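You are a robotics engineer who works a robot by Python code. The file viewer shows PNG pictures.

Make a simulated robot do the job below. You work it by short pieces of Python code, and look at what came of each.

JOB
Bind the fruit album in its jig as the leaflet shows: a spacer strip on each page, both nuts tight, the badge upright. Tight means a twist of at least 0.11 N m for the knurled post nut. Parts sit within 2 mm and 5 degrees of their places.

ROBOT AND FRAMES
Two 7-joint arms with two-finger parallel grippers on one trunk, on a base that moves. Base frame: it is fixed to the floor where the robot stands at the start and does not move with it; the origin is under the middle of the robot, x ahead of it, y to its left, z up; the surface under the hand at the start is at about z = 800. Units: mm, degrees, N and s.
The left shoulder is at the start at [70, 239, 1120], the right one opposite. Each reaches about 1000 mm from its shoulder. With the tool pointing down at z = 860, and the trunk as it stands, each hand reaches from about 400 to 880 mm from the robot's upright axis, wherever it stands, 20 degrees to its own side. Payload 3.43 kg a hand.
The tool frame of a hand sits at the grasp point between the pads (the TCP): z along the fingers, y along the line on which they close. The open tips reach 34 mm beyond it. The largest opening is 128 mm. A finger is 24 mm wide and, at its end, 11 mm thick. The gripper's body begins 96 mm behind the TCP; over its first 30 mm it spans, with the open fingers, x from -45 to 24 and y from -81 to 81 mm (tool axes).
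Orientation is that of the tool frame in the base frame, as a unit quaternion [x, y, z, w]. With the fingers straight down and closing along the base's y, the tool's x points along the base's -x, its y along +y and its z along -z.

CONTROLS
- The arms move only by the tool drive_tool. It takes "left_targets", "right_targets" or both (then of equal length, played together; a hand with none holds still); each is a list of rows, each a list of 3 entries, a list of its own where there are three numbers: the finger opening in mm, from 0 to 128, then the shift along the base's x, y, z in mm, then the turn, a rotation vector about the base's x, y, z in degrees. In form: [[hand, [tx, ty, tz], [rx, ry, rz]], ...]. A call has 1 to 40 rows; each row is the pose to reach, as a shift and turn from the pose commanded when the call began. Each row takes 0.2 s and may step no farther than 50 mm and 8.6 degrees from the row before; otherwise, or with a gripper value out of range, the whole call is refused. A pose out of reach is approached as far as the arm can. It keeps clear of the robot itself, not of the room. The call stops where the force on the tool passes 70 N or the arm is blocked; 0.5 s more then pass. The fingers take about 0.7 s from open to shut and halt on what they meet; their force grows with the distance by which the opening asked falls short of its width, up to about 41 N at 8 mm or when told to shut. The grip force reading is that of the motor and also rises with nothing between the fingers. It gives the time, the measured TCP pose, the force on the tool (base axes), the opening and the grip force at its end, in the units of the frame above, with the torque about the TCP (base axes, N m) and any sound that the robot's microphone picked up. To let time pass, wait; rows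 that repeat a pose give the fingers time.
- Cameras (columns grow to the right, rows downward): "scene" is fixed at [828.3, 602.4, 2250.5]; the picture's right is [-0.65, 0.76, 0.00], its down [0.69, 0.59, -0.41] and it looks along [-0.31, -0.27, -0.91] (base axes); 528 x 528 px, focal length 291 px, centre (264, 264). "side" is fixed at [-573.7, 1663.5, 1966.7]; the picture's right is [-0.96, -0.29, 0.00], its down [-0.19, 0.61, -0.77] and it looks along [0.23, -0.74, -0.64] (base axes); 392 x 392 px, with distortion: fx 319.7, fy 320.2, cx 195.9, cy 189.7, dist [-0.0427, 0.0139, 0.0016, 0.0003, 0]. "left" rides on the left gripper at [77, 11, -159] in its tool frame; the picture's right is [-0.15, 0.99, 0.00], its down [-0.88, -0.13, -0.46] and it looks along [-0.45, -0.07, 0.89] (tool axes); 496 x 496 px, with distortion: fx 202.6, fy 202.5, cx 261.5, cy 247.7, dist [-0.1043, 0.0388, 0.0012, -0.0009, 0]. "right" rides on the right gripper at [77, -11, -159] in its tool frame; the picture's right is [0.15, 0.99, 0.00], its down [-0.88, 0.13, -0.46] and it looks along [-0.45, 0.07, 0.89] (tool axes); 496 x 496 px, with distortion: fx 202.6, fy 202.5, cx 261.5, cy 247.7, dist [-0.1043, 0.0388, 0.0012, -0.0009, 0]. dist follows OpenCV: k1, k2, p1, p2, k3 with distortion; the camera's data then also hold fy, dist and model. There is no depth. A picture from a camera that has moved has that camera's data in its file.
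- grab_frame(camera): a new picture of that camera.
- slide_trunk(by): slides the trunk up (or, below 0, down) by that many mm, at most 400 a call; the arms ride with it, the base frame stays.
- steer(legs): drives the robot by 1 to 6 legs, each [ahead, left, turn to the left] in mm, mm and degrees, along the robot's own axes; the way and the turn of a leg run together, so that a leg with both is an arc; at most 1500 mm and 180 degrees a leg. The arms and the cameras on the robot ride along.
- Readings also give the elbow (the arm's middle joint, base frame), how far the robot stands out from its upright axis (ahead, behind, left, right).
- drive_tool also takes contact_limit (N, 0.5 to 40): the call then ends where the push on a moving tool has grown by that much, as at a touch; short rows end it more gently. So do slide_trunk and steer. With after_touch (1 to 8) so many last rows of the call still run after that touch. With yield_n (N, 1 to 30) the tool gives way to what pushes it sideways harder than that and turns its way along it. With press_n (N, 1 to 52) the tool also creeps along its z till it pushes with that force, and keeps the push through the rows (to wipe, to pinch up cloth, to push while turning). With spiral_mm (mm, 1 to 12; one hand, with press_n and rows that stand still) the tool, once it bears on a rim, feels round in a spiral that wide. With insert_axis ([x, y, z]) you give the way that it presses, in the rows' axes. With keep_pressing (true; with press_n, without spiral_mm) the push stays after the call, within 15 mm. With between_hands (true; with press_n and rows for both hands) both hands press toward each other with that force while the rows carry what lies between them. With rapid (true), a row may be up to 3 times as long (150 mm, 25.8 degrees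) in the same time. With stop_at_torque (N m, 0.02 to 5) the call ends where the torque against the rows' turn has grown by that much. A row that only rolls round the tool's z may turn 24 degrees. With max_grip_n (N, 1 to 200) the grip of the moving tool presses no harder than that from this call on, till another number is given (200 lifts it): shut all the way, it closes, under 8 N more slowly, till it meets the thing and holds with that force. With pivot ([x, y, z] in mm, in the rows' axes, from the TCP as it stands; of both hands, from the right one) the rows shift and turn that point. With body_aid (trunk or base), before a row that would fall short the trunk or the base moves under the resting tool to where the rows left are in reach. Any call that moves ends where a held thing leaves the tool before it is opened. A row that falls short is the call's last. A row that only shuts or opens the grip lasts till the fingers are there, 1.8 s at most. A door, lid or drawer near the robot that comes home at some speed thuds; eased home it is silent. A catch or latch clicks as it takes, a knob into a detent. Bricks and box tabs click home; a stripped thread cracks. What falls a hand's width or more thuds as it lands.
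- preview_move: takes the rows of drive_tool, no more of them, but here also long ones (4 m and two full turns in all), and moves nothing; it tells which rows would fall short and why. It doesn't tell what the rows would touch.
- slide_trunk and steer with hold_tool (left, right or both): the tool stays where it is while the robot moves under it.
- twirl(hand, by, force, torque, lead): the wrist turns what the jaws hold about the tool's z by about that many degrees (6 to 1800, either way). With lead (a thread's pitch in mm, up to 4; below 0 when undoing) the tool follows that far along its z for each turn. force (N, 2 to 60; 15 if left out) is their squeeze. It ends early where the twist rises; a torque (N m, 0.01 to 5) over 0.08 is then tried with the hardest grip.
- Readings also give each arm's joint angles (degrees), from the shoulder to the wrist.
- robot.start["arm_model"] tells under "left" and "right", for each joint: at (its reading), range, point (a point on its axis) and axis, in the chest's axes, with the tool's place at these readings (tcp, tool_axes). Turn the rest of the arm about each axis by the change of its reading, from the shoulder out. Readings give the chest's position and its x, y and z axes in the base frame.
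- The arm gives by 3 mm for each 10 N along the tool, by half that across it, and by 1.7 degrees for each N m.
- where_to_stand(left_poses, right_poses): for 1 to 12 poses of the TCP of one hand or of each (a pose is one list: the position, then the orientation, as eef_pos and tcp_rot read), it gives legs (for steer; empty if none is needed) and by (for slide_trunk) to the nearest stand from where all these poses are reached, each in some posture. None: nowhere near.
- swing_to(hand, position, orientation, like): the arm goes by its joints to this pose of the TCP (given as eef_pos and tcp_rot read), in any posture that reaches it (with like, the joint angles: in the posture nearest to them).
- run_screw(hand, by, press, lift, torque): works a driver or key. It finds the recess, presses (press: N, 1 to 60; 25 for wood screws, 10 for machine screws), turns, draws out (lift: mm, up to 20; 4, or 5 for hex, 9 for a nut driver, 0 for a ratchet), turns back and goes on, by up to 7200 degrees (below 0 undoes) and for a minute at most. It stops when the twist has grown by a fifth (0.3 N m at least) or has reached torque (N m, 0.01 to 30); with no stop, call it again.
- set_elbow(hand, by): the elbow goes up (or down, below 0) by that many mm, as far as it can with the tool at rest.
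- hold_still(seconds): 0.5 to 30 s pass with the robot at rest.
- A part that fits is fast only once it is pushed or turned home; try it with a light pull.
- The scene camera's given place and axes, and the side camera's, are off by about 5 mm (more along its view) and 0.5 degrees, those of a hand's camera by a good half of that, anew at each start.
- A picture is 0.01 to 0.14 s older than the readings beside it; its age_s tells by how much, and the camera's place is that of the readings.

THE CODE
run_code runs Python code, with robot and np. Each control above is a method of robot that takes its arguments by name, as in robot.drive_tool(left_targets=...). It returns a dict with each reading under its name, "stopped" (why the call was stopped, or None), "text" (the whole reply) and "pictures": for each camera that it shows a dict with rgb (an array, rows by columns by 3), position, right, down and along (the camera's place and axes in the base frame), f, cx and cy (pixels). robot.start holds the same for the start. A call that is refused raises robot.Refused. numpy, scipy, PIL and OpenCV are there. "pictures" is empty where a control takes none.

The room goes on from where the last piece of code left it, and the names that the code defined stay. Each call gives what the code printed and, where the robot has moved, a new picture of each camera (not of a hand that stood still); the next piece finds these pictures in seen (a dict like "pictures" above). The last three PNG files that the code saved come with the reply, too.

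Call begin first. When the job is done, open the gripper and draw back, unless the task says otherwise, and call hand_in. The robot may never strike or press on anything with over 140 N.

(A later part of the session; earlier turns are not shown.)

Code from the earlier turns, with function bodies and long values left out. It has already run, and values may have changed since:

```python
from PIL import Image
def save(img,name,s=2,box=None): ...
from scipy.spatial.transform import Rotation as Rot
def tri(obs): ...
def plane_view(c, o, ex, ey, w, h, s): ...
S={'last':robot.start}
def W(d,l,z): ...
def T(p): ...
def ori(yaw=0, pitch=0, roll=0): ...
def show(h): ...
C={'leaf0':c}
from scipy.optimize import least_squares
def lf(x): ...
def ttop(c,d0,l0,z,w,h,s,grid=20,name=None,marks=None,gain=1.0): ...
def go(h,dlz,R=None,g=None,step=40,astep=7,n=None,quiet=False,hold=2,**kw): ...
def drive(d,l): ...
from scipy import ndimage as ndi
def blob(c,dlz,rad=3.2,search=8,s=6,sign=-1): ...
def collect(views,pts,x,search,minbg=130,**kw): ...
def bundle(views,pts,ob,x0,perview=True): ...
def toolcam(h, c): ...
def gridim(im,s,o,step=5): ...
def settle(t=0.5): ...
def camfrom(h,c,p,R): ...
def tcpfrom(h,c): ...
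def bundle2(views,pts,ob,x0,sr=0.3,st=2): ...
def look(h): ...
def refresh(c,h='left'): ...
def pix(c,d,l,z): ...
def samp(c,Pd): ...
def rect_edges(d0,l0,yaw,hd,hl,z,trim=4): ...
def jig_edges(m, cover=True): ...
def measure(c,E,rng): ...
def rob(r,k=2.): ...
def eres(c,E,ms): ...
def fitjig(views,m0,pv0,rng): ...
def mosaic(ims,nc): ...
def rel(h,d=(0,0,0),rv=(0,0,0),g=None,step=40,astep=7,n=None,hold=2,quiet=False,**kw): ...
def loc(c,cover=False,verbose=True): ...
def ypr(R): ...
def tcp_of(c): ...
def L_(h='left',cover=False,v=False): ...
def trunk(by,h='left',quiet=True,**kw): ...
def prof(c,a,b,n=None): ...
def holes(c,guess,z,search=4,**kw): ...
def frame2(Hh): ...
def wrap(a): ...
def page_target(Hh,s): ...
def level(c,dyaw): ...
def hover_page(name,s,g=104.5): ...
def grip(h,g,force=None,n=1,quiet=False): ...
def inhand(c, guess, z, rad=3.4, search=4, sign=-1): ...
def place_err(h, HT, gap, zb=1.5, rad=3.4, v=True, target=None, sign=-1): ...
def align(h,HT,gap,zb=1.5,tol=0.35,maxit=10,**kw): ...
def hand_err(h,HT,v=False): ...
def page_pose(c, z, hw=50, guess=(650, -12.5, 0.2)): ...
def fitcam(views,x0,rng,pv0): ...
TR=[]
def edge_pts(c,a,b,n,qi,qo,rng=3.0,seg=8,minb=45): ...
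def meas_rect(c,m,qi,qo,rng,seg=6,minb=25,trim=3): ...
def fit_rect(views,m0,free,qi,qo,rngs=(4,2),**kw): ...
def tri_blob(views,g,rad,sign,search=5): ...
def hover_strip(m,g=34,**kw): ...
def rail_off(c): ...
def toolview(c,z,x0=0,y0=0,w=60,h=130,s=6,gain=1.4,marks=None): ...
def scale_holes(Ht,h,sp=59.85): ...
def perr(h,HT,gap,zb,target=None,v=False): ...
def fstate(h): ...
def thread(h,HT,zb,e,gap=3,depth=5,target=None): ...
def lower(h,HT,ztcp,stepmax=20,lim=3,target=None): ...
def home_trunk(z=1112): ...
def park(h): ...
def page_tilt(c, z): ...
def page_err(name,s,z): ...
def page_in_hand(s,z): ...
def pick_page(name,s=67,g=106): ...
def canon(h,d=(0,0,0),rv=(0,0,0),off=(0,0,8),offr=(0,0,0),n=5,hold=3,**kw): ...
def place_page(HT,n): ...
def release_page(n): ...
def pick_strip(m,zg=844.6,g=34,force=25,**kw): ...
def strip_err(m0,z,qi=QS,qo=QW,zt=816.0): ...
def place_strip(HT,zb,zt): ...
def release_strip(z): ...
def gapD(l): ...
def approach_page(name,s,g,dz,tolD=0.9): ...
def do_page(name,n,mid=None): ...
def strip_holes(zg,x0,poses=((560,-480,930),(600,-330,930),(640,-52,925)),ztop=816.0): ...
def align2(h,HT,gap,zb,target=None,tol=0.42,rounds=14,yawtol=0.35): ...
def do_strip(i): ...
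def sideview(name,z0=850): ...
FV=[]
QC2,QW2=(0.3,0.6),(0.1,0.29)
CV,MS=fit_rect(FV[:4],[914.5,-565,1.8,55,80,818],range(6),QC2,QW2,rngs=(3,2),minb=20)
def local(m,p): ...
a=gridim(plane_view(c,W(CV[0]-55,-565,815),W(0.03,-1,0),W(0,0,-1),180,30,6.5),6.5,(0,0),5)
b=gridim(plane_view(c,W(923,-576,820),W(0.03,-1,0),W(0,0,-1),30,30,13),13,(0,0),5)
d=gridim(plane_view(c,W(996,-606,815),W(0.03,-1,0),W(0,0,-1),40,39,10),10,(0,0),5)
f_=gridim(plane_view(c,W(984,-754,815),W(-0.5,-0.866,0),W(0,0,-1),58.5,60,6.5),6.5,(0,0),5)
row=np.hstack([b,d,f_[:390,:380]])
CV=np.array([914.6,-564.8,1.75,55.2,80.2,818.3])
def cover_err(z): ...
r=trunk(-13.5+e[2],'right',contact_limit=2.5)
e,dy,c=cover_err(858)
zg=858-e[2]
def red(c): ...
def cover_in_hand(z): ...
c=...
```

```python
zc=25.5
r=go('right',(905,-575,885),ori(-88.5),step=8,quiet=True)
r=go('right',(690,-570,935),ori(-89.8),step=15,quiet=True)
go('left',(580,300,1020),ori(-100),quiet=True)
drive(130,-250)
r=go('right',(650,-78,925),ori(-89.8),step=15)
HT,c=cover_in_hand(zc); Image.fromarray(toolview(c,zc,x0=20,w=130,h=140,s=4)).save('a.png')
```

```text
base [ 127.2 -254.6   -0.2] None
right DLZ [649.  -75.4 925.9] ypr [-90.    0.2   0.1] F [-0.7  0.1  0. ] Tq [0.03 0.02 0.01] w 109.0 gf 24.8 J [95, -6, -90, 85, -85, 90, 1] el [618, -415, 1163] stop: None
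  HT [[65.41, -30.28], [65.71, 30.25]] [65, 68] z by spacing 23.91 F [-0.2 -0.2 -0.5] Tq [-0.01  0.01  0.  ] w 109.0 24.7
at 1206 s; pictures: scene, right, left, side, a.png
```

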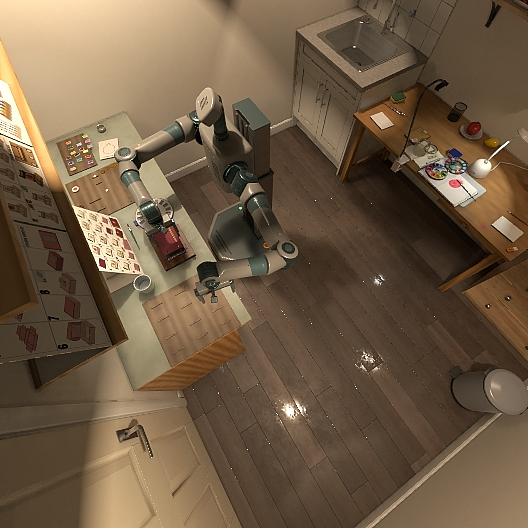

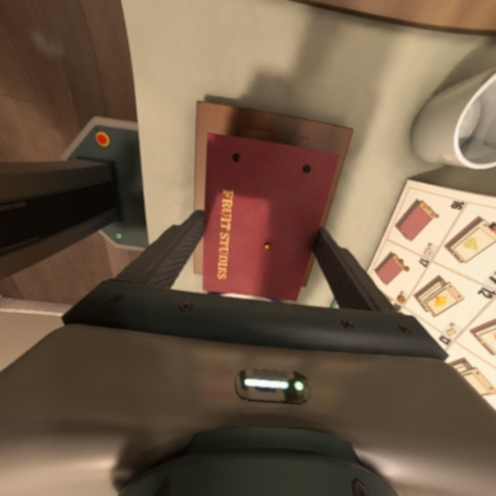

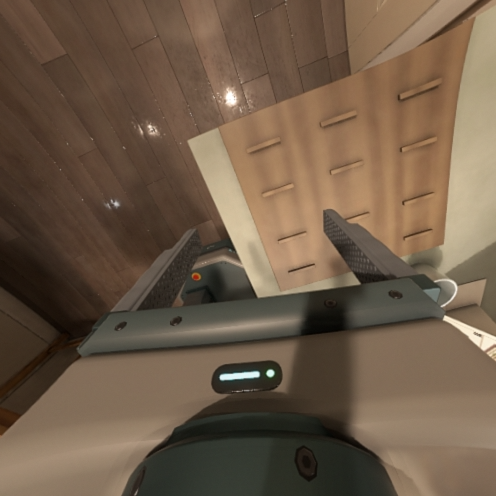

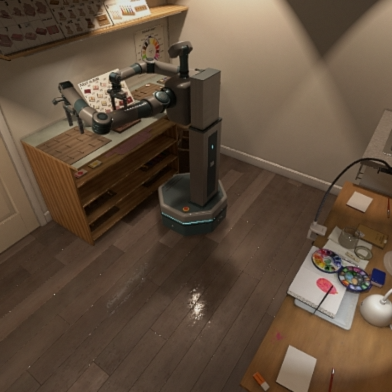

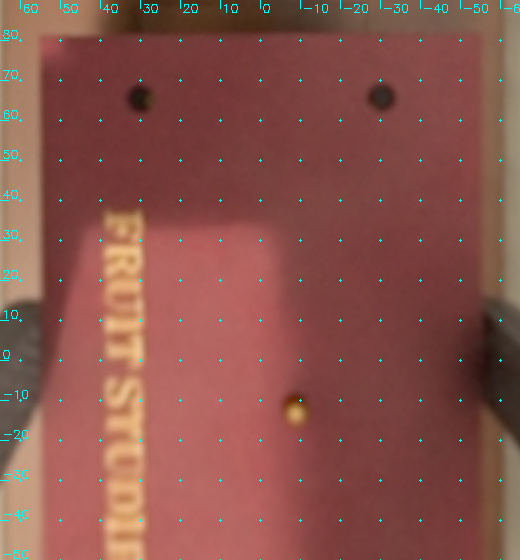

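```python
cam=toolcam('right',c)['position']; HT=cam+(HT-cam)*((24.7-cam[2])/(zc-cam[2])); print(HT.round(2))
e,dy,c,ok=align2('right',HT,3,4.5)
if ok: ok,c=thread('right',HT,4.5,e)
a=toolview(c,24.7,x0=65,w=130,h=40,s=5)
if ok:
    c=lower('right',HT,856+29.2+0.5,lim=4,stepmax=10)
Image.fromarray(np.vstack([a,toolview(c,24.7,x0=10,w=130,h=150,s=5)])).save('a.png')
```

```text
[[ 65.46 -30.2   24.7 ]
 [ 65.76  30.07  24.7 ]]
 loc [-0.02 -0.04 -0.03 -1.25  0.26 -0.19] 0:0.03(21) 1:-0.04(20) 2:0.07(21) tcp [647.97 -75.41 926.66] [-89.93   0.2    0.09]
  arm [-1.74 -0.08 -2.33] -0.15
  tries [[0.61, 1.18], [-0.27, -0.03]] dyaw -0.17 ypr [-89.9   -0.42  -0.14]
  in [0.26 0.38 4.36] -0.19 F [ 0.3  0.3 -0.7] Tq [ 0.01  0.01 -0.01] w 109.0
  e [0.28 0.4 ] -0.19 tcpz 900.3 F [ 0.2 -0.  -0.7] Tq [ 0.01 -0.02 -0.02] w 109.0
  e [0.13 0.31] -0.22 tcpz 889.76 F [-0.2  0.1 -0.7] Tq [ 0.01  0.01 -0.04] w 109.0
  e [-0.06 -0.22] -0.2 tcpz 886.26 F [-0.1  0.4 -0.6] Tq [ 0.03  0.01 -0.06] w 109.0
at 1221 s; pictures: scene, right, left, side, a.png
```

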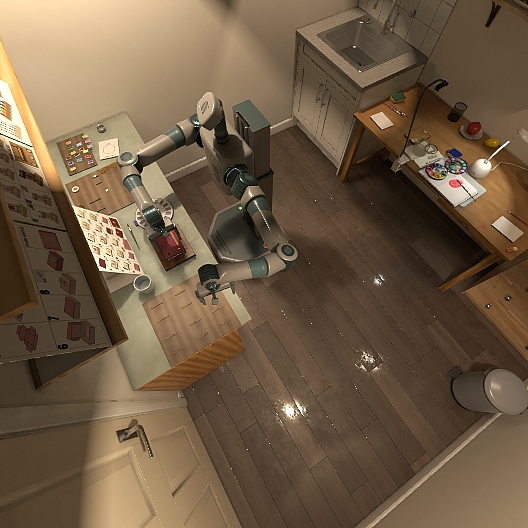

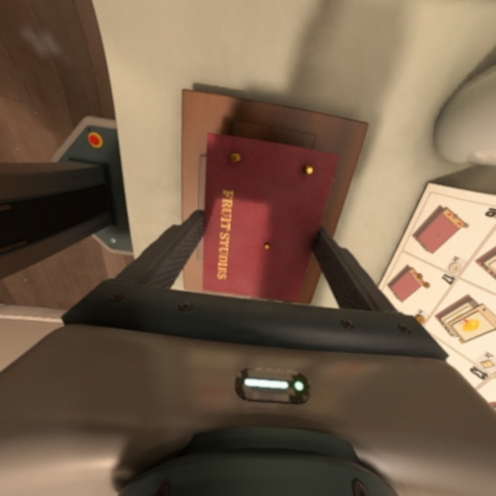

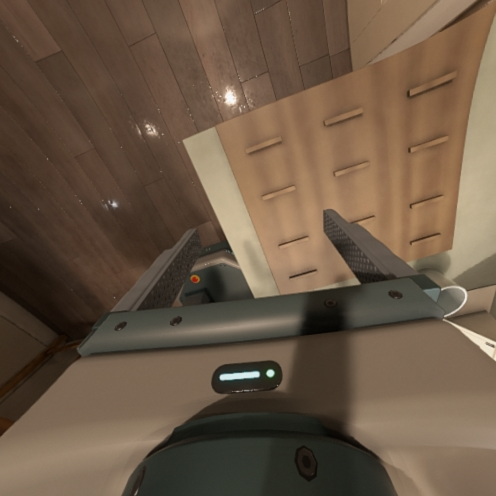

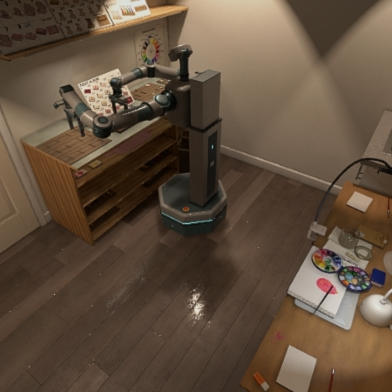

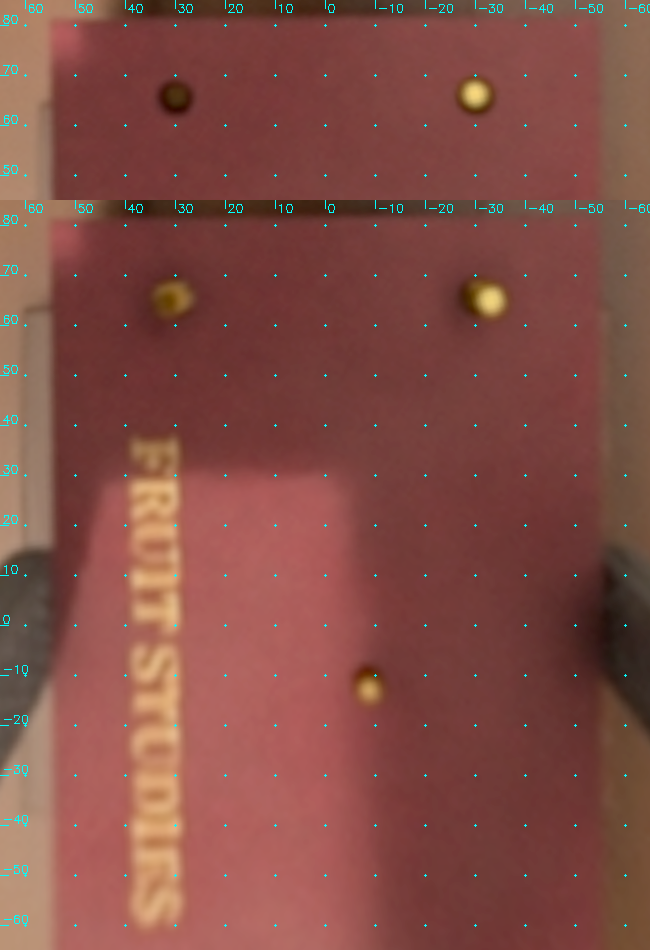

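```python
r=trunk(-3,'right',contact_limit=2.5); e,dy,c,mid=perr('right',HT,0,0); print(e.round(2),round(dy,2),T(c['tcp']).round(2),fstate('right'))
grip('right',118,n=3,quiet=True); trunk(50,'right'); settle(); c=loc(look('right'))
def cover_pose(c,z=860):
    m,MS=fit_rect([c],[650.2,-76.5,0.2,55.2,80.2,z],[0,1,2,3,4],QC2,(0.0,0.29),rngs=(3,2),minb=15); print('cover',m.round(2),[len(u) for k,u in MS[0]]); return m
cover_pose(c); C['cov']=c
ttop(c,650,-76,860,190,130,4,grid=10,name='a.png')
```

```text
right DLZ [650.4 -77.  885.2] ypr [-89.7  -0.5  -0.2] F [-0.9  0.6  0.4] Tq [-0.07  0.04  0.02] w 109.0 gf 24.9 J [94, -6, -91, 86, -86, 89, 1] el [618, -416, 1128] stop: the force on the tool changed by as much as was asked; the commanded pose is now the measured one
[ 0.08 -0.09 14.35] -0.17 [650.14 -78.18 885.93] F [-0.2 -0.1  0.2] Tq [-0.03  0.04 -0.02] w 109.0
 loc [ 0.01  0.01 -0.01 -0.25 -0.14  0.6 ] 0:0.01(22) 1:-0.07(21) 2:0.30(21) 3:0.24(17) tcp [650.29 -77.97 935.86] [-89.97  -0.3   -0.14]
cover [650.59 -76.12   0.25  55.09  80.4  860.  ] [22, 25, 8, 16]
at 1225 s; pictures: scene, right, left, side, a.png
```

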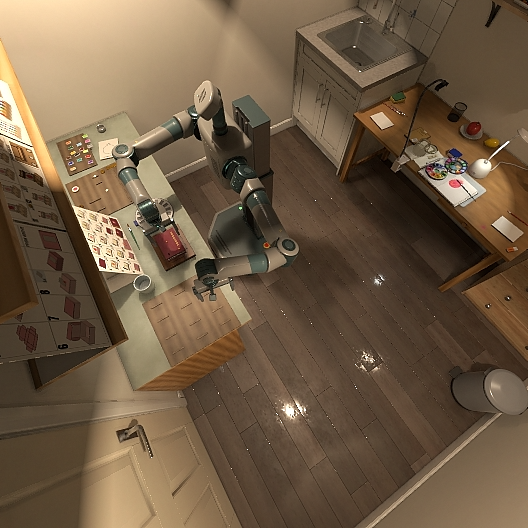

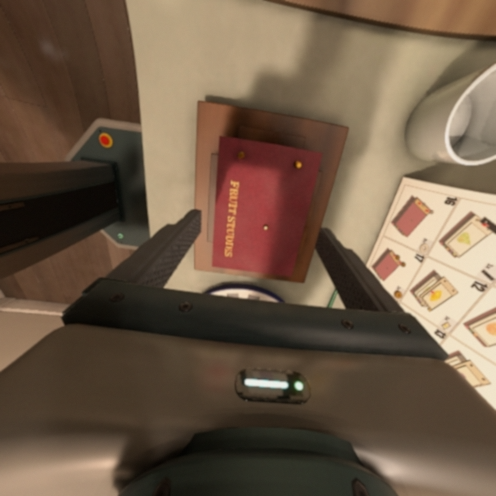

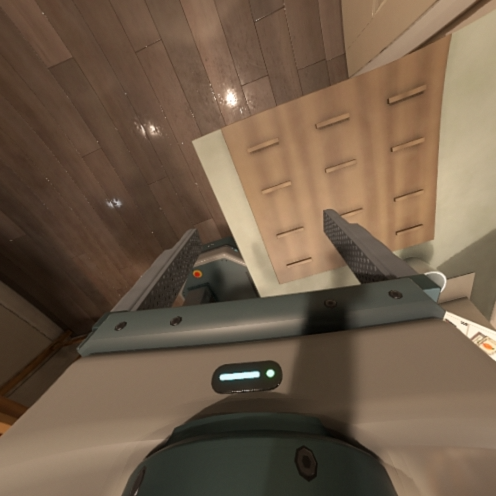

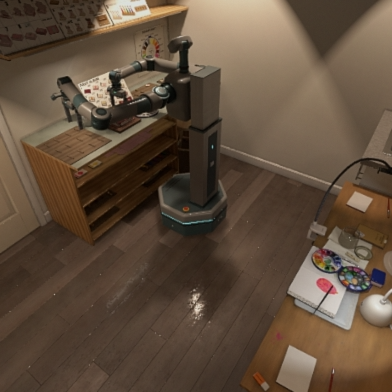

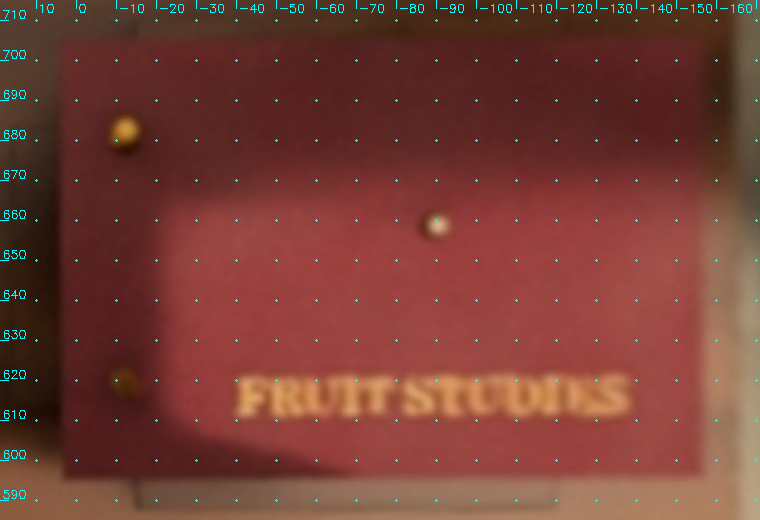

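```python
go('right',(650,-100,985),ori(-60),quiet=True); go('right',(700,-540,985),ori(0),quiet=True); home_trunk()
drive(130,-340)
BV=[]
for dlz,o in [((760,-770,900),(0,0)),((725,-808,880),(0,0))]:
    go('right',dlz,ori(*o),g=60,quiet=True); settle(); BV.append(look('right')); show('right')
def gb(c):
    cc=dict(c); cc.pop('f32',None); cc['rgb']=np.ascontiguousarray(c['rgb'][...,[1,2,0]]); return cc
QBR,QWB=(0.33,1.0),(0.05,0.3)
BR,MS=fit_rect([gb(c) for c in BV+TR[1:4]],[721,-806,1.7,52,11,817],range(6),QBR,QWB,rngs=(4,2,1.5),minb=15); print(BR.round(2),[[len(u) for k,u in ms] for ms in MS])
Image.fromarray(np.hstack([ttop(c,760,-800,817.5,80,200,4,grid=10) for c in BV])).save('a.png')
```

```text
base [ 133.  -338.     0.1] None
right DLZ [ 760.8 -769.5  899.3] ypr [ 0.3 -0.1 -0.1] F [ 0.5 -0.2 -0.3] Tq [-0.02  0.02 -0.03] w 59.8 gf 0.0 J [88, 58, -83, 91, -91, 95, -147] el [458, -921, 1109] stop: None
right DLZ [ 725.1 -806.9  883.5] ypr [-0.2  0.2  0.3] F [-0.8  0.4  0.5] Tq [-0.03 -0.01  0.  ] w 59.8 gf 0.1 J [88, 65, -86, 95, -90, 92, -149] el [414, -951, 1107] stop: None
[ 722.03 -804.47    1.35   53.46   13.05  815.02] [[2, 8, 10], [3, 6, 9], [3, 3, 13, 16], [2, 3, 4, 2], [2, 3, 15, 15]]
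at 1238 s; pictures: scene, right, left, side, a.png
```

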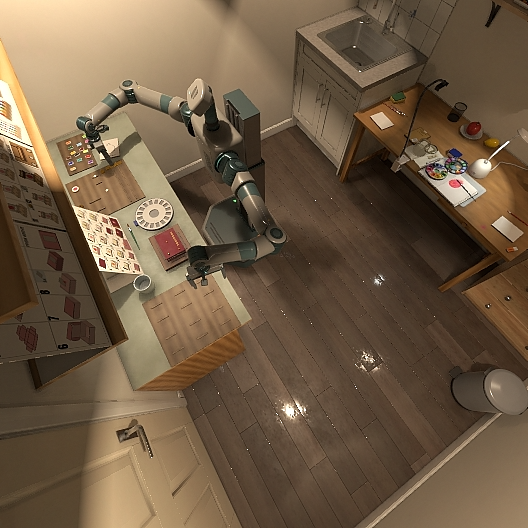

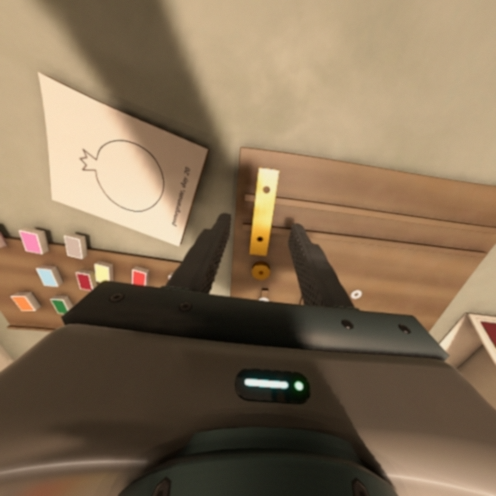

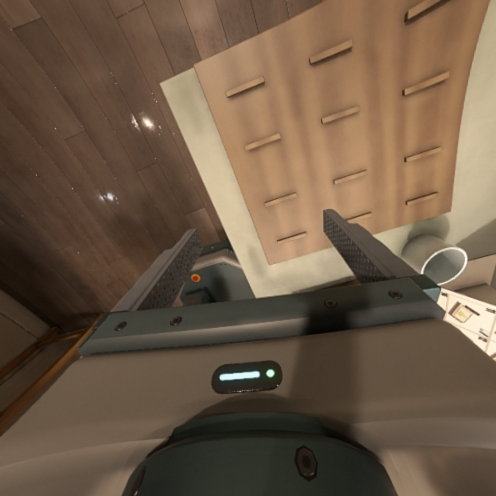

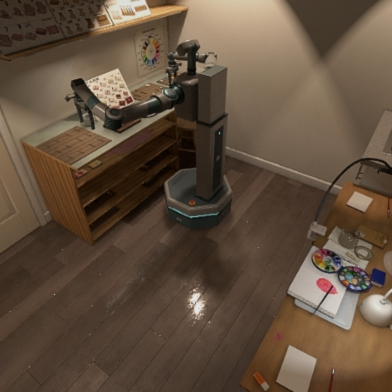

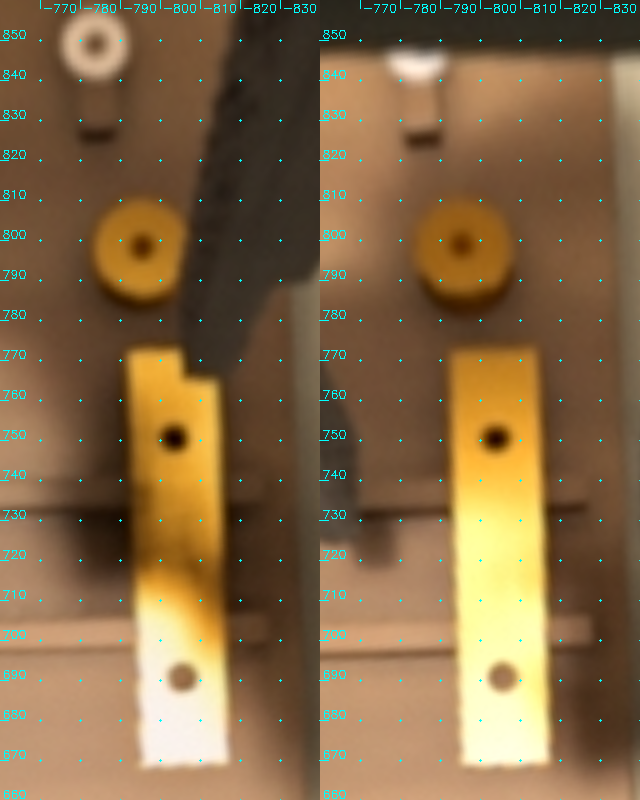

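```python
BH=np.array([[690.7,-805.5,817.3],[750.7,-803.8,817.3]])
def strip_err(m0,z,**kw):
    settle(); c=look('right'); B=holes(c,BH,817.3); Hh=np.array([b['p'] for b in B]); mid,yaw,sp=frame2(Hh)
    p=T(c['tcp']); a=ypr(c['R']); e=np.array([mid[0]+0.9-p[0],mid[1]-p[1],z-p[2]]); dy=yaw-a[0]
    print(' err',e.round(2),dy.round(2),'mid',mid.round(1),'sp',sp.round(2)); return e,dy,c
zg=pick_strip(np.array([720.7,-804.6,1.65,52,11,817.3]),zg=845.2,force=30); print(zg)
if zg:
    z=zg-817.3; ims=[]
    r=go('right',(600,-500,930),ori(0.2),step=15,quiet=True); drive(130,-250)
    for p in ((560,-480,930),(600,-330,930),(650,-60,925)):
        go('right',p,ori(0.2),step=20,quiet=True); settle(); c=look('right'); ims.append(toolview(c,z,w=40,s=5,gain=1))
        for nm,cc in (('grey',c),('blue',dict(c,rgb=np.repeat(c['rgb'][...,2:],3,2)))):
            for sg in (1,-1):
                B,_=inhand(cc,((30.9,0),(-29.1,0)),z,sign=sg,search=2.5)
                print(p,nm,sg,[(b['t'][:2].round(2).tolist(),round(b['con']),round(b['rs']),round(b['r'],1)) if b and b['con']>20 and 2.6<b['r']<4 else None for b in B])
    Image.fromarray(np.hstack(ims)).save('a.png')
```

```text
err [-1.5  -0.85 -7.48] 0.2 mid [ 721.6 -804.4  817.3] sp 59.99
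 err [ 0.71  0.47 -1.04] 0.05 mid [ 720.3 -805.3  817.3] sp 59.4
 err [0.54 0.36 0.11] 0.04 mid [ 720.6 -804.5  817.3] sp 59.49
 err [ 0.52  0.27 10.06] 0.08 mid [ 720.7 -805.2  817.3] sp 59.25
right DLZ [ 722.3 -803.7  845. ] ypr [2.2 0.1 0. ] F [ 0.2 -0.   0.4] Tq [-0.01  0.04 -0.01] w 21.0 gf 26.3 J [84, 65, -86, 96, -92, 89, -151] el [413, -953, 1089] stop: None
844.9380362142895
base [ 129.2 -252.5    0.1] None
(560, -480, 930) grey 1 [None, None]
(560, -480, 930) grey -1 [None, ([-29.57, 0.18], 57, 3, np.float64(4.0))]
(560, -480, 930) blue 1 [None, None]
(560, -480, 930) blue -1 [None, ([-30.8, -0.03], 49, 4, np.float64(2.8))]
(600, -330, 930) grey 1 [([31.29, -0.05], 54, 6, np.float64(2.9)), None]
(600, -330, 930) grey -1 [None, ([-29.63, 0.21], 65, 3, np.float64(3.8))]
(600, -330, 930) blue 1 [([31.19, -0.03], 115, 7, np.float64(3.2)), None]
(600, -330, 930) blue -1 [None, ([-30.69, 0.11], 50, 6, np.float64(2.9))]
(650, -60, 925) grey 1 [None, None]
(650, -60, 925) grey -1 [([30.64, 0.17], 58, 7, np.float64(3.9)), ([-29.3, 0.17], 136, 9, np.float64(3.3))]
(650, -60, 925) blue 1 [None, None]
(650, -60, 925) blue -1 [None, ([-29.4, 0.1], 79, 13, np.float64(3.4))]
at 1267 s; pictures: scene, right, left, side, a.png
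```

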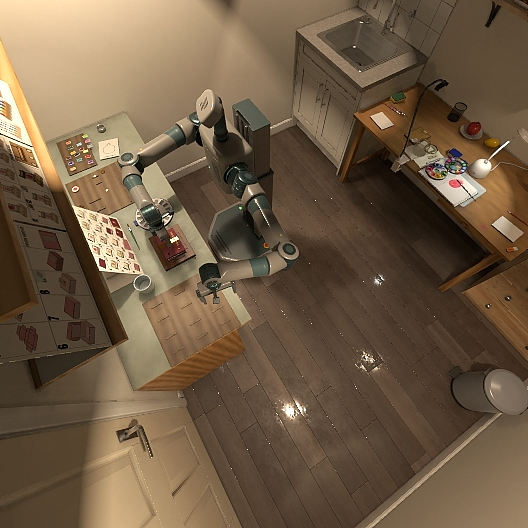

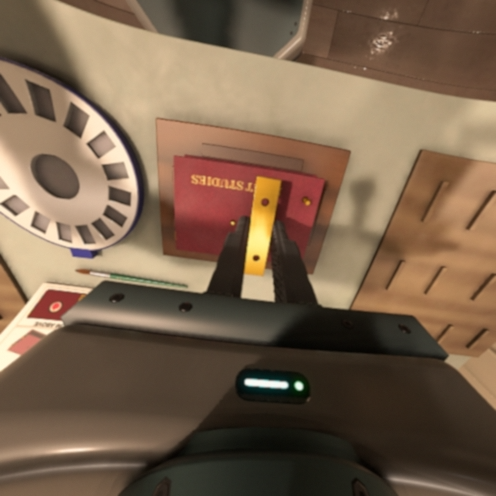

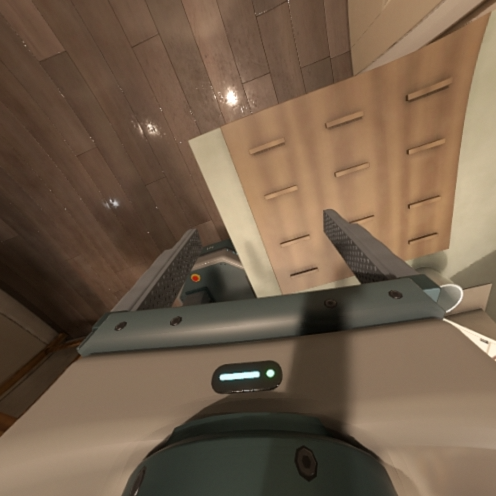

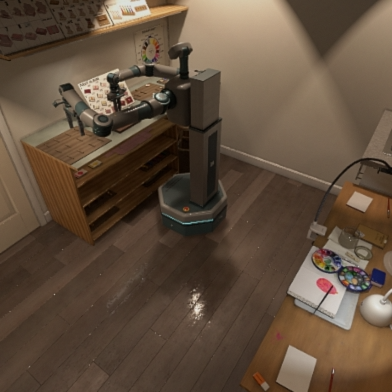

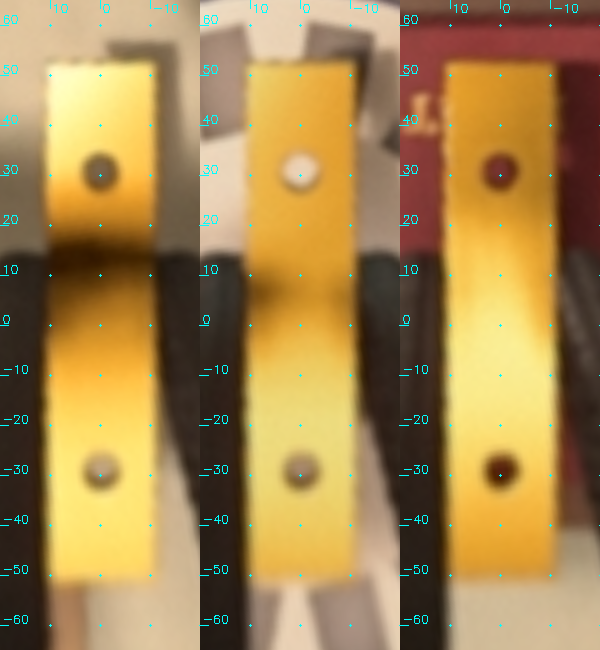

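```python
HT=np.array([[30.6,0.1,27.6],[-29.4,0.18,27.6]])
ok=place_strip(HT,3,895.0); print(ok)
if ok: Image.fromarray(np.hstack([S['thr'],release_strip(863.3)])).save('a.png')
```

```text
loc [ 0.    0.01 -0.02  0.17 -0.61 -0.28] 0:-0.05(17) 1:-0.11(27) 2:0.06(14) 3:0.09(21) tcp [648.9  -13.43 915.68] [ 0.23 -0.03 -0.06]
  arm [ 0.25  0.63 -2.3 ] -0.16
  tries [[-0.46, -0.59], [0.02, -0.39]] dyaw -0.15 ypr [ 0.24  0.01 -0.  ]
  in [ 0.26 -0.58  4.73] -0.09 F [-0.   0.2 -0.5] Tq [-0.01 -0.01  0.02] w 21.0
  e [ 0.31 -0.61] -0.09 tcpz 901.88 F [ 0.   0.2 -0.2] Tq [-0.03  0.03 -0.01] w 21.0
  e [ 0.18 -0.17] -0.19 tcpz 895.65 F [ 1.5 -0.5  2.8] Tq [-0.03 -0.03  0.03] w 21.0
  e [ 0.27 -0.19] -0.2 tcpz 895.61 F [ 1.6 -0.4  2.1] Tq [-0.08 -0.05  0.02] w 21.0
  e [ 0.54 -0.27] -0.21 tcpz 895.82 F [-0.3 -0.7  3.3] Tq [-0.09  0.    0.  ] w 21.0
  e [ 0.3  -0.27] -0.2 tcpz 895.63 F [ 0.  -0.5  5.3] Tq [-0.09 -0.02  0.  ] w 21.0
  e [ 0.27 -0.35] -0.19 tcpz 895.55 F [-0.2 -0.6  7.9] Tq [-0.18 -0.04  0.  ] w 21.0
True
 loc [ 0.01  0.02 -0.01  0.17 -0.66  0.12] 0:0.01(19) 1:-0.07(27) 2:0.03(18) 3:0.16(21) tcp [660.34 -40.14 933.09] [-0.1   0.11  0.15]
at 1292 s; pictures: scene, right, left, side, a.png
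```

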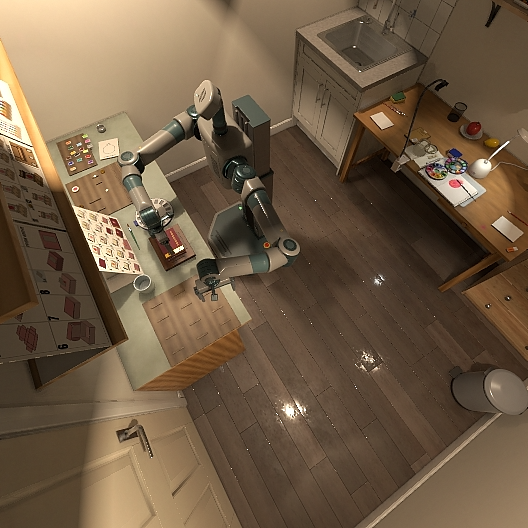

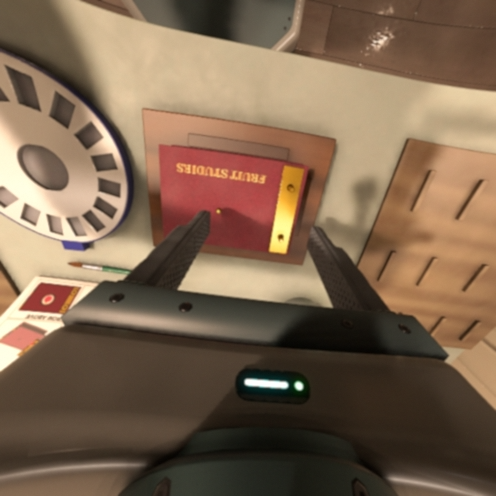

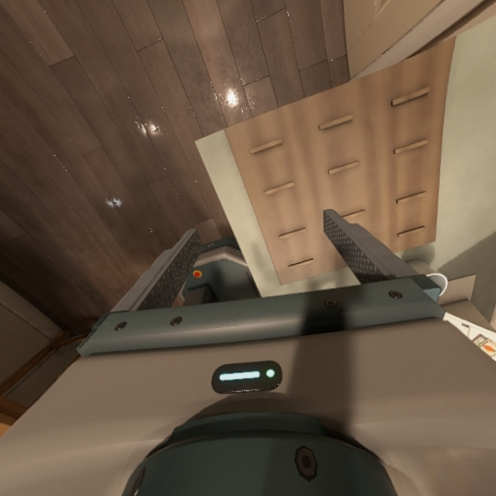

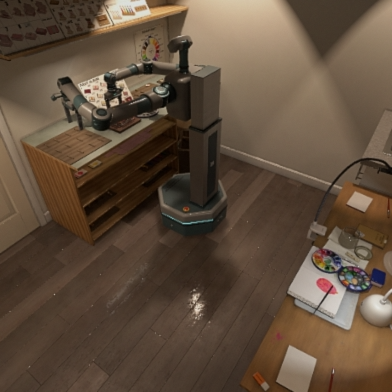

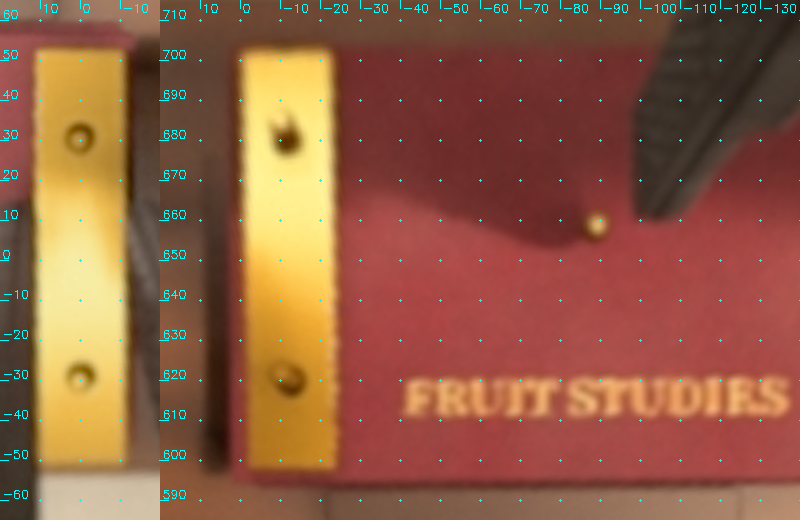

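```python
def lower(h,HT,ztcp,stepmax=20,lim=3,target=None):
    for k in range(8):
        e,dy,c,mid=perr(h,HT,0,0,target); z=T(c['tcp'])[2]; print('  e',e[:2].round(2),round(dy,2),'tcpz',z.round(2),fstate(h))
        if z-ztcp<0.6 or (z-ztcp<2 and S['last'][h+'_mean force'][2]>1.2): return c
        if np.hypot(*e[:2])>0.8: rel(h,(e[0]*0.6,e[1]*0.6,0),n=3,quiet=True)
        r=trunk(-min(stepmax,z-ztcp),h,contact_limit=lim)
        if r['stopped']:
            e,dy,c,mid=perr(h,HT,0,0,target); print('  stop e',e[:2].round(2),round(dy,2),'tcpz',T(c['tcp'])[2].round(2),fstate(h)); return c
go('right',(660,-60,985),ori(0),quiet=True); park('right'); home_trunk()
Image.fromarray(sideview('side2',860)).save('a.png')
go('left',(580,300,1020),ori(-100,0),quiet=True)
drive(135,-360)
WV=[]
for dlz,o in [((850,-785,870),(0,0)),((824,-646,870),(0,0)),((824,-700,880),(-60,0))]:
    go('right',(dlz[0],dlz[1],920),ori(*o),g=60,quiet=True); go('right',dlz,ori(*o),quiet=True); settle(); WV.append(look('right')); show('right')
Image.fromarray(np.hstack([ttop(WV[0],850,-785,815.5,50,60,8,grid=5),ttop(WV[1],824,-646,809.5,50,60,8,grid=5),ttop(WV[2],850,-725,814.3,50,60,8,grid=5)])).save('b.png')
```

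```text
base [ 135.5 -358.8    0.1] None
right DLZ [ 849.9 -786.   869.8] ypr [-0.1  0.  -0.2] F [ 0.6 -0.2 -1.1] Tq [ 0.02 -0.    0.01] w 60.1 gf 0.0 J [86, 46, -84, 69, -94, 92, -157] el [524, -890, 1101] stop: None
right DLZ [ 825.4 -646.4  873. ] ypr [ 0.  -0.1 -0.2] F [0.  0.  0.8] Tq [-0.01 -0.    0.01] w 60.1 gf 0.0 J [85, 40, -84, 83, -94, 93, -137] el [553, -848, 1095] stop: None
right DLZ [ 825.2 -699.2  879.6] ypr [-60.   -0.1   0.1] F [-0.1 -0.8  0.1] Tq [ 0.04  0.02 -0.01] w 60.1 gf 0.0 J [85, 44, -82, 81, -94, 94, -83] el [534, -870, 1096] stop: None
at 1320 s; pictures: scene, right, left, side, a.png, b.png
```

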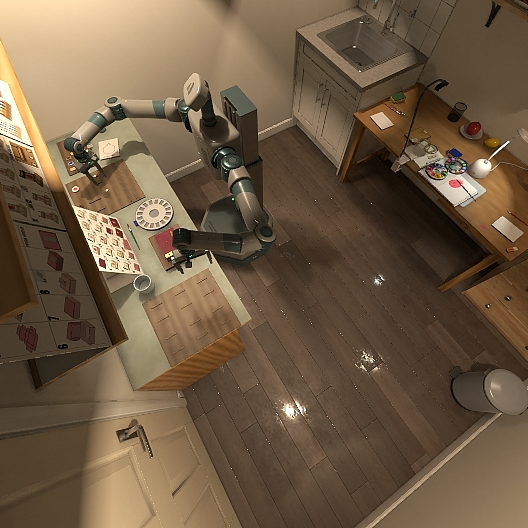

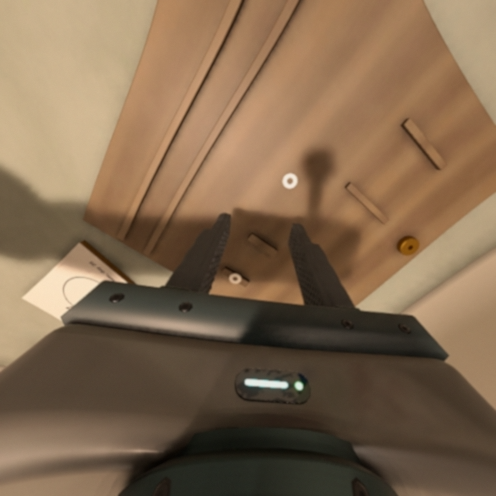

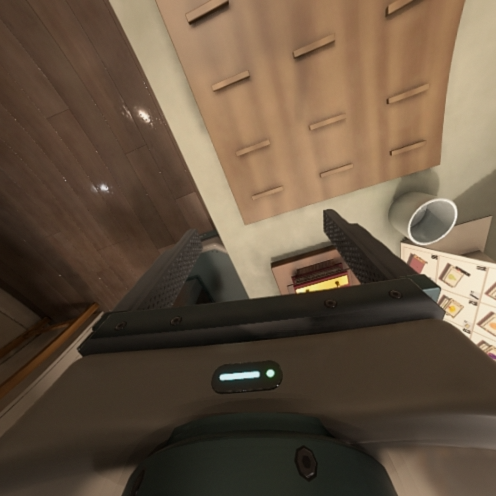

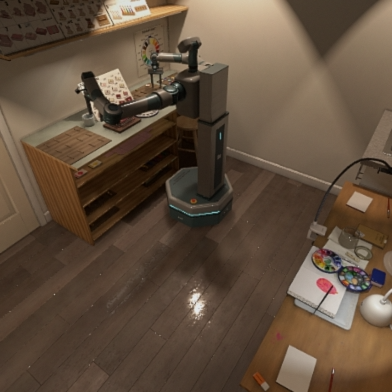

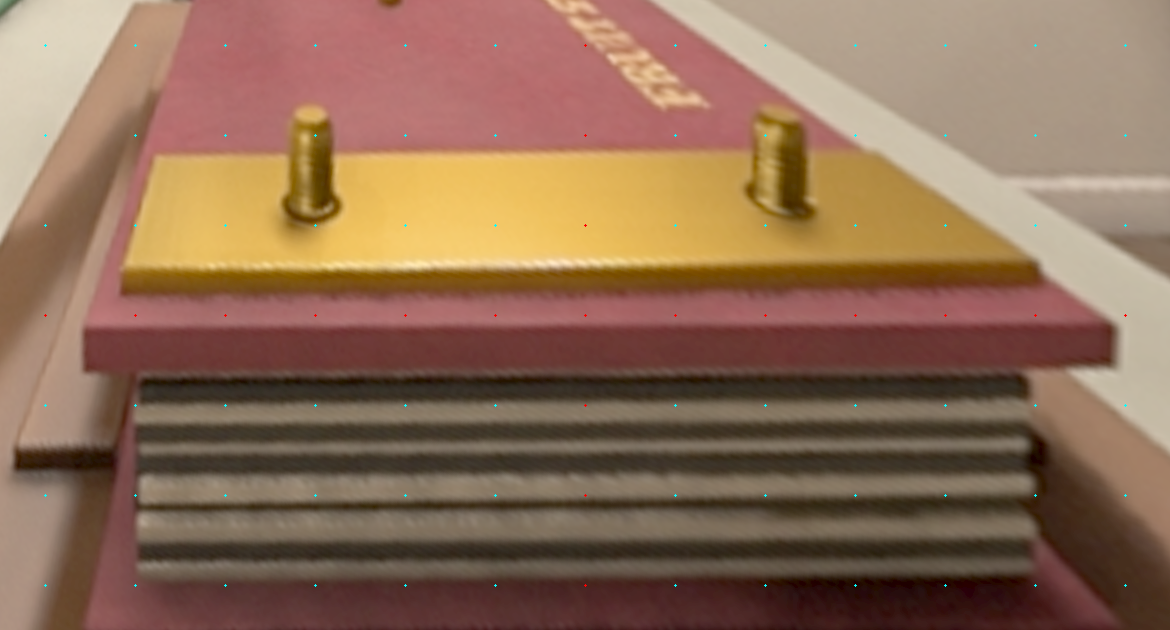

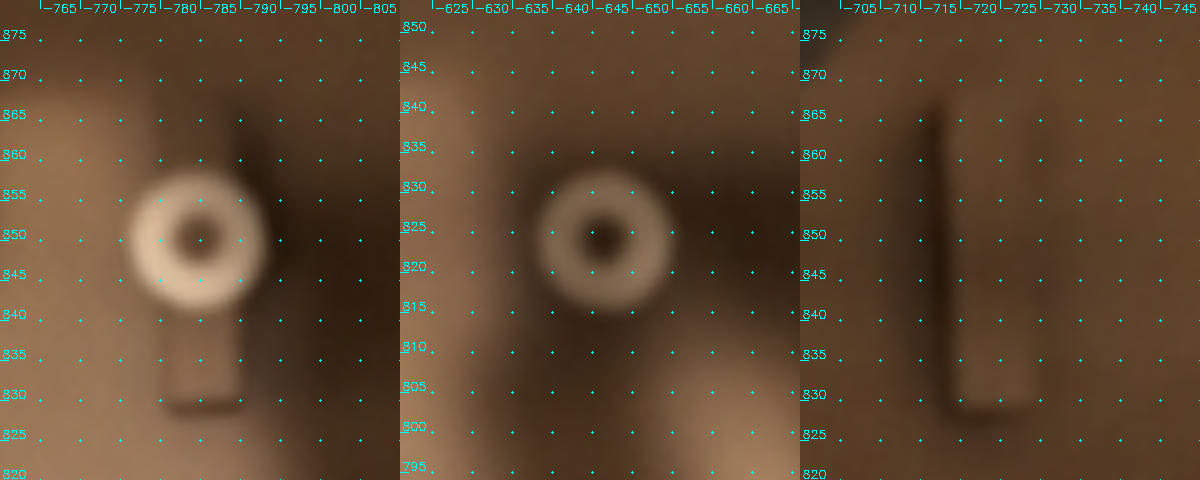

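```python
def circle(c,g,rad,sign=-1,ch=2,rng=3,angs=None,free_r=True,f=None):
    # sign -1: brighter inside
    g=np.array(g,float); angs=np.arange(0,360,10) if angs is None else np.asarray(angs); a=np.radians(angs)
    for rg in (rng,1.5):
        o=np.arange(rad-rg-1.5,rad+rg+1.51,0.1); Pd=np.zeros((len(a),len(o),3)); Pd[...,0]=g[0]+np.cos(a)[:,None]*o; Pd[...,1]=g[1]+np.sin(a)[:,None]*o; Pd[...,2]=g[2]
        V=samp(c,Pd); v=V[...,ch] if f is None else f(V); gr=sign*ndi.gaussian_filter1d(v,6,axis=1,order=1)[:,15:-15]
        i=gr.argmax(1); st=gr.max(1); r=o[15:-15][i]; ok=(st>0.25*np.median(st))&(i>0)&(i<gr.shape[1]-1)
        X=np.stack([g[0]+np.cos(a)*r,g[1]+np.sin(a)*r],1)[ok]
        s=least_squares(lambda p:np.append(np.hypot(X[:,0]-p[0],X[:,1]-p[1])-p[2],(p[2]-rad)*(0.01 if free_r else 30)),[g[0],g[1],rad],loss='cauchy',f_scale=0.25)
        g[:2]=s.x[:2]
    return g,s.x[2],np.median(abs(s.fun)),ok.sum()
def round_err(g,rad,z,yaw=0,**kw):
    settle(); c=look('right'); q,r,mad,n=circle(c,g,rad,**kw); p=T(c['tcp']); a=ypr(c['R'])
    e=np.array([q[0]-p[0],q[1]-p[1],z-p[2]]); print(' err',e.round(2),'at',q.round(1),'r',r.round(2),mad.round(2),n,'ypr',a.round(2)); return e,wrap(yaw-a[0]),c,q
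def over_round(g,rad,zh,opening,yaw=0,tol=0.7,**kw):
    go('right',(g[0],g[1],zh+45),ori(yaw),g=opening,quiet=True)
    go('right',(g[0],g[1],zh+10),ori(yaw),step=20,quiet=True); rel('right',(0,0,-2),n=4,quiet=True)
    e,dy,c,q=round_err(g,rad,zh,yaw,**kw); rel('right',e,level(c,dy),n=4,quiet=True)
    for i in range(7):
        trunk(1.5,'right'); trunk(-1.5,'right'); e,dy,c,q=round_err(q,rad,zh,yaw,**kw)
        if abs(e[0])<1.3*tol and abs(e[1])<1.3*tol: break
        rel('right',e*0.55,level(c,dy)*0.5,n=4,quiet=True)
    return e,c,q
def washer_in_hand(z,x0=0):
    settle(); c=look('right'); _,cc=inhand(c,[],z)
    q,r,mad,n=circle(cc,(x0,0,-z),8.5,angs=np.r_[-55:56:8,125:236:8]); q2,r2,mad2,n2=circle(cc,q,3.1,sign=1,rng=1.2)
    print('  outer',(q*[1,-1,-1]).round(2),r.round(2),mad.round(2),'hole',(q2*[1,-1,-1]).round(2),r2.round(2),mad2.round(2),fstate('right'),S['last']['right_gripper_force'])
    return q*[1,-1,-1],q2*[1,-1,-1],c
e,c,q=over_round((850,-784.7,815.6),8.5,856,28,yaw=1)
r=trunk(-10.5+e[2],'right',contact_limit=2.5); e,dy,c,q=round_err(q,8.5,856); zg=856-e[2]
if not r['stopped']:
    grip('right',8,20,n=3); washer_in_hand(zg-815.3)
    trunk(10,'right'); o,hh,c=washer_in_hand(zg-815.3)
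    Image.fromarray(toolview(c,zg-815.3,w=50,h=50,s=10)).save('a.png')
```

```text
err [ 1.    0.19 -8.97] at [ 850.2 -784.2  815.6] r 8.19 0.03 36 ypr [ 0.99 -0.19  0.02]
 err [-0.93 -0.58  1.09] at [ 849.6 -783.6  815.6] r 8.13 0.11 36 ypr [ 0.99 -0.21  0.06]
 err [-0.   -0.63 -1.05] at [ 849.5 -784.1  815.6] r 8.12 0.09 36 ypr [ 0.98  0.1  -0.29]
 err [0.56 0.01 9.42] at [ 850.4 -783.5  815.6] r 8.18 0.09 36 ypr [ 0.98  0.07 -0.23]
right DLZ [ 850.2 -782.9  845.8] ypr [ 0.9  0.  -0.1] F [-0.8 -0.5  0.5] Tq [ 0.01  0.06 -0.01] w 15.2 gf 18.5 J [85, 46, -84, 70, -94, 90, -158] el [524, -887, 1086] stop: None
  outer [-0.65  0.75 31.28] 8.01 0.1 hole [-0.75  0.14 31.28] 3.04 0.13 F [ 0.6 -0.1  0.2] Tq [ 0.02 -0.04 -0.03] w 15.2 19.1
  outer [-0.28  0.37 31.28] 8.23 0.09 hole [-0.55  0.27 31.28] 2.84 0.07 F [-0.2  0.4 -0.2] Tq [-0.01  0.01  0.  ] w 15.2 19.0
at 1337 s; pictures: scene, right, side, a.png
```

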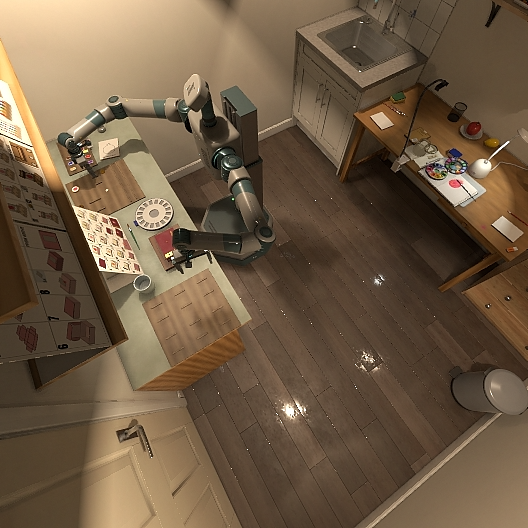

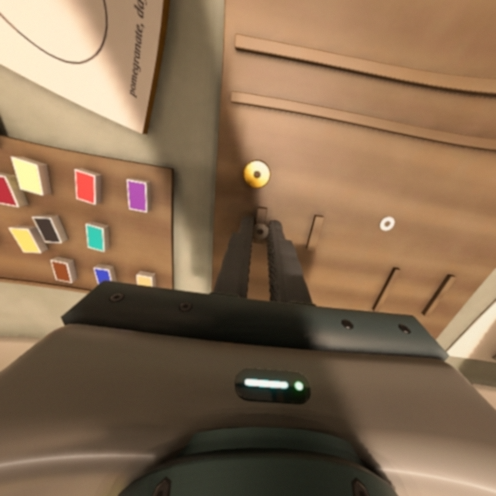

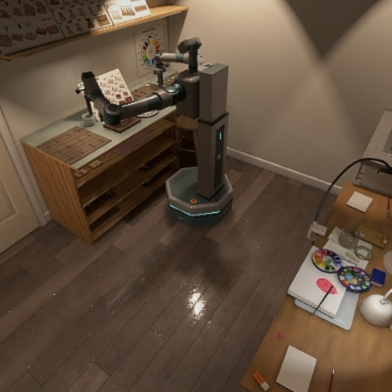

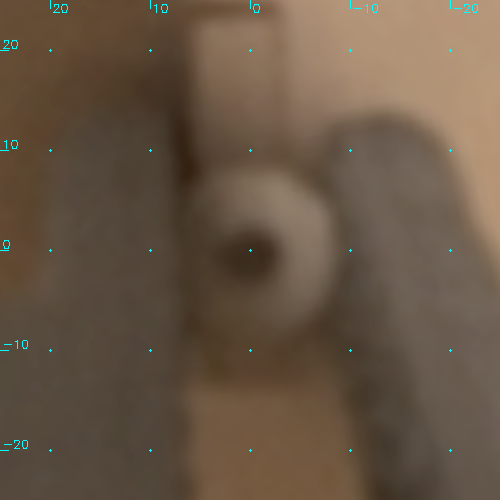

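```python
trunk(-10,'right',contact_limit=2.5); grip('right',24,n=3,quiet=True)
e,dy,c,q=round_err(q,8.2,856); z0=856-e[2]
trunk(843.8-z0,'right',contact_limit=2.5); e,dy,c,q=round_err(q,8.2,856); zg=856-e[2]
grip('right',8,20,n=3); zw=zg-815.3
trunk(12,'right'); o,hh,c=washer_in_hand(zw)
rel('right',(0,0,75),step=8,quiet=True)
r=go('right',(640,-500,930),ori(0),step=15,quiet=True); drive(130,-250)
go('right',(600,-330,930),ori(0),step=15,quiet=True); o,hh,c=washer_in_hand(zw); a=toolview(c,zw,w=40,h=40,s=8)
go('right',(620,-50,925),ori(0),step=15,quiet=True); o,hh,c=washer_in_hand(zw); b=toolview(c,zw,w=40,h=40,s=8)
go('right',(620,-12.6,921),ori(0),step=15,quiet=True); o,hh,c=washer_in_hand(zw); d=toolview(c,zw,w=40,h=40,s=8)
Image.fromarray(np.hstack([a,b,d])).save('a.png')
```

```text
err [-0.27  0.38  9.95] at [ 850.3 -783.5  815.6] r 8.16 0.07 36 ypr [ 0.96  0.01 -0.17]
 err [ 0.    0.07 13.44] at [ 850.9 -783.5  815.6] r 8.15 0.11 36 ypr [ 0.99  0.09 -0.14]
right DLZ [ 849.1 -783.5  842.4] ypr [1.1 0.1 0.1] F [ 1.1 -0.4  0.7] Tq [ 0.01  0.   -0.01] w 14.8 gf 19.4 J [84, 46, -84, 70, -94, 90, -158] el [525, -889, 1081] stop: None
  outer [ 0.64  0.27 27.26] 8.07 0.09 hole [ 0.62  0.2  27.26] 2.7 0.11 F [-0.3  0.2  0.2] Tq [ 0.01 -0.02 -0.02] w 14.8 19.4
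base [ 130.4 -253.4   -0.1] None
  outer [ 0.31 -2.17 27.26] 7.96 0.15 hole [ 0.67 -0.63 27.26] 4.56 0.15 F [ 0.4  0.2 -0.2] Tq [ 0.02 -0.02  0.  ] w 14.8 19.3
  outer [ 0.3   0.09 27.26] 8.13 0.12 hole [ 0.29  0.05 27.26] 3.08 0.08 F [ 0.2  0.2 -0. ] Tq [-0.02 -0.01  0.01] w 14.8 19.5
  outer [-1.78  0.41 27.26] 8.55 0.0 hole [ 6.32 -1.21 27.26] 11.03 0.03 F [-0.2  0.1 -0.2] Tq [ 0.03  0.02 -0.02] w 14.8 18.9
at 1362 s; pictures: scene, right, left, side, a.png
```

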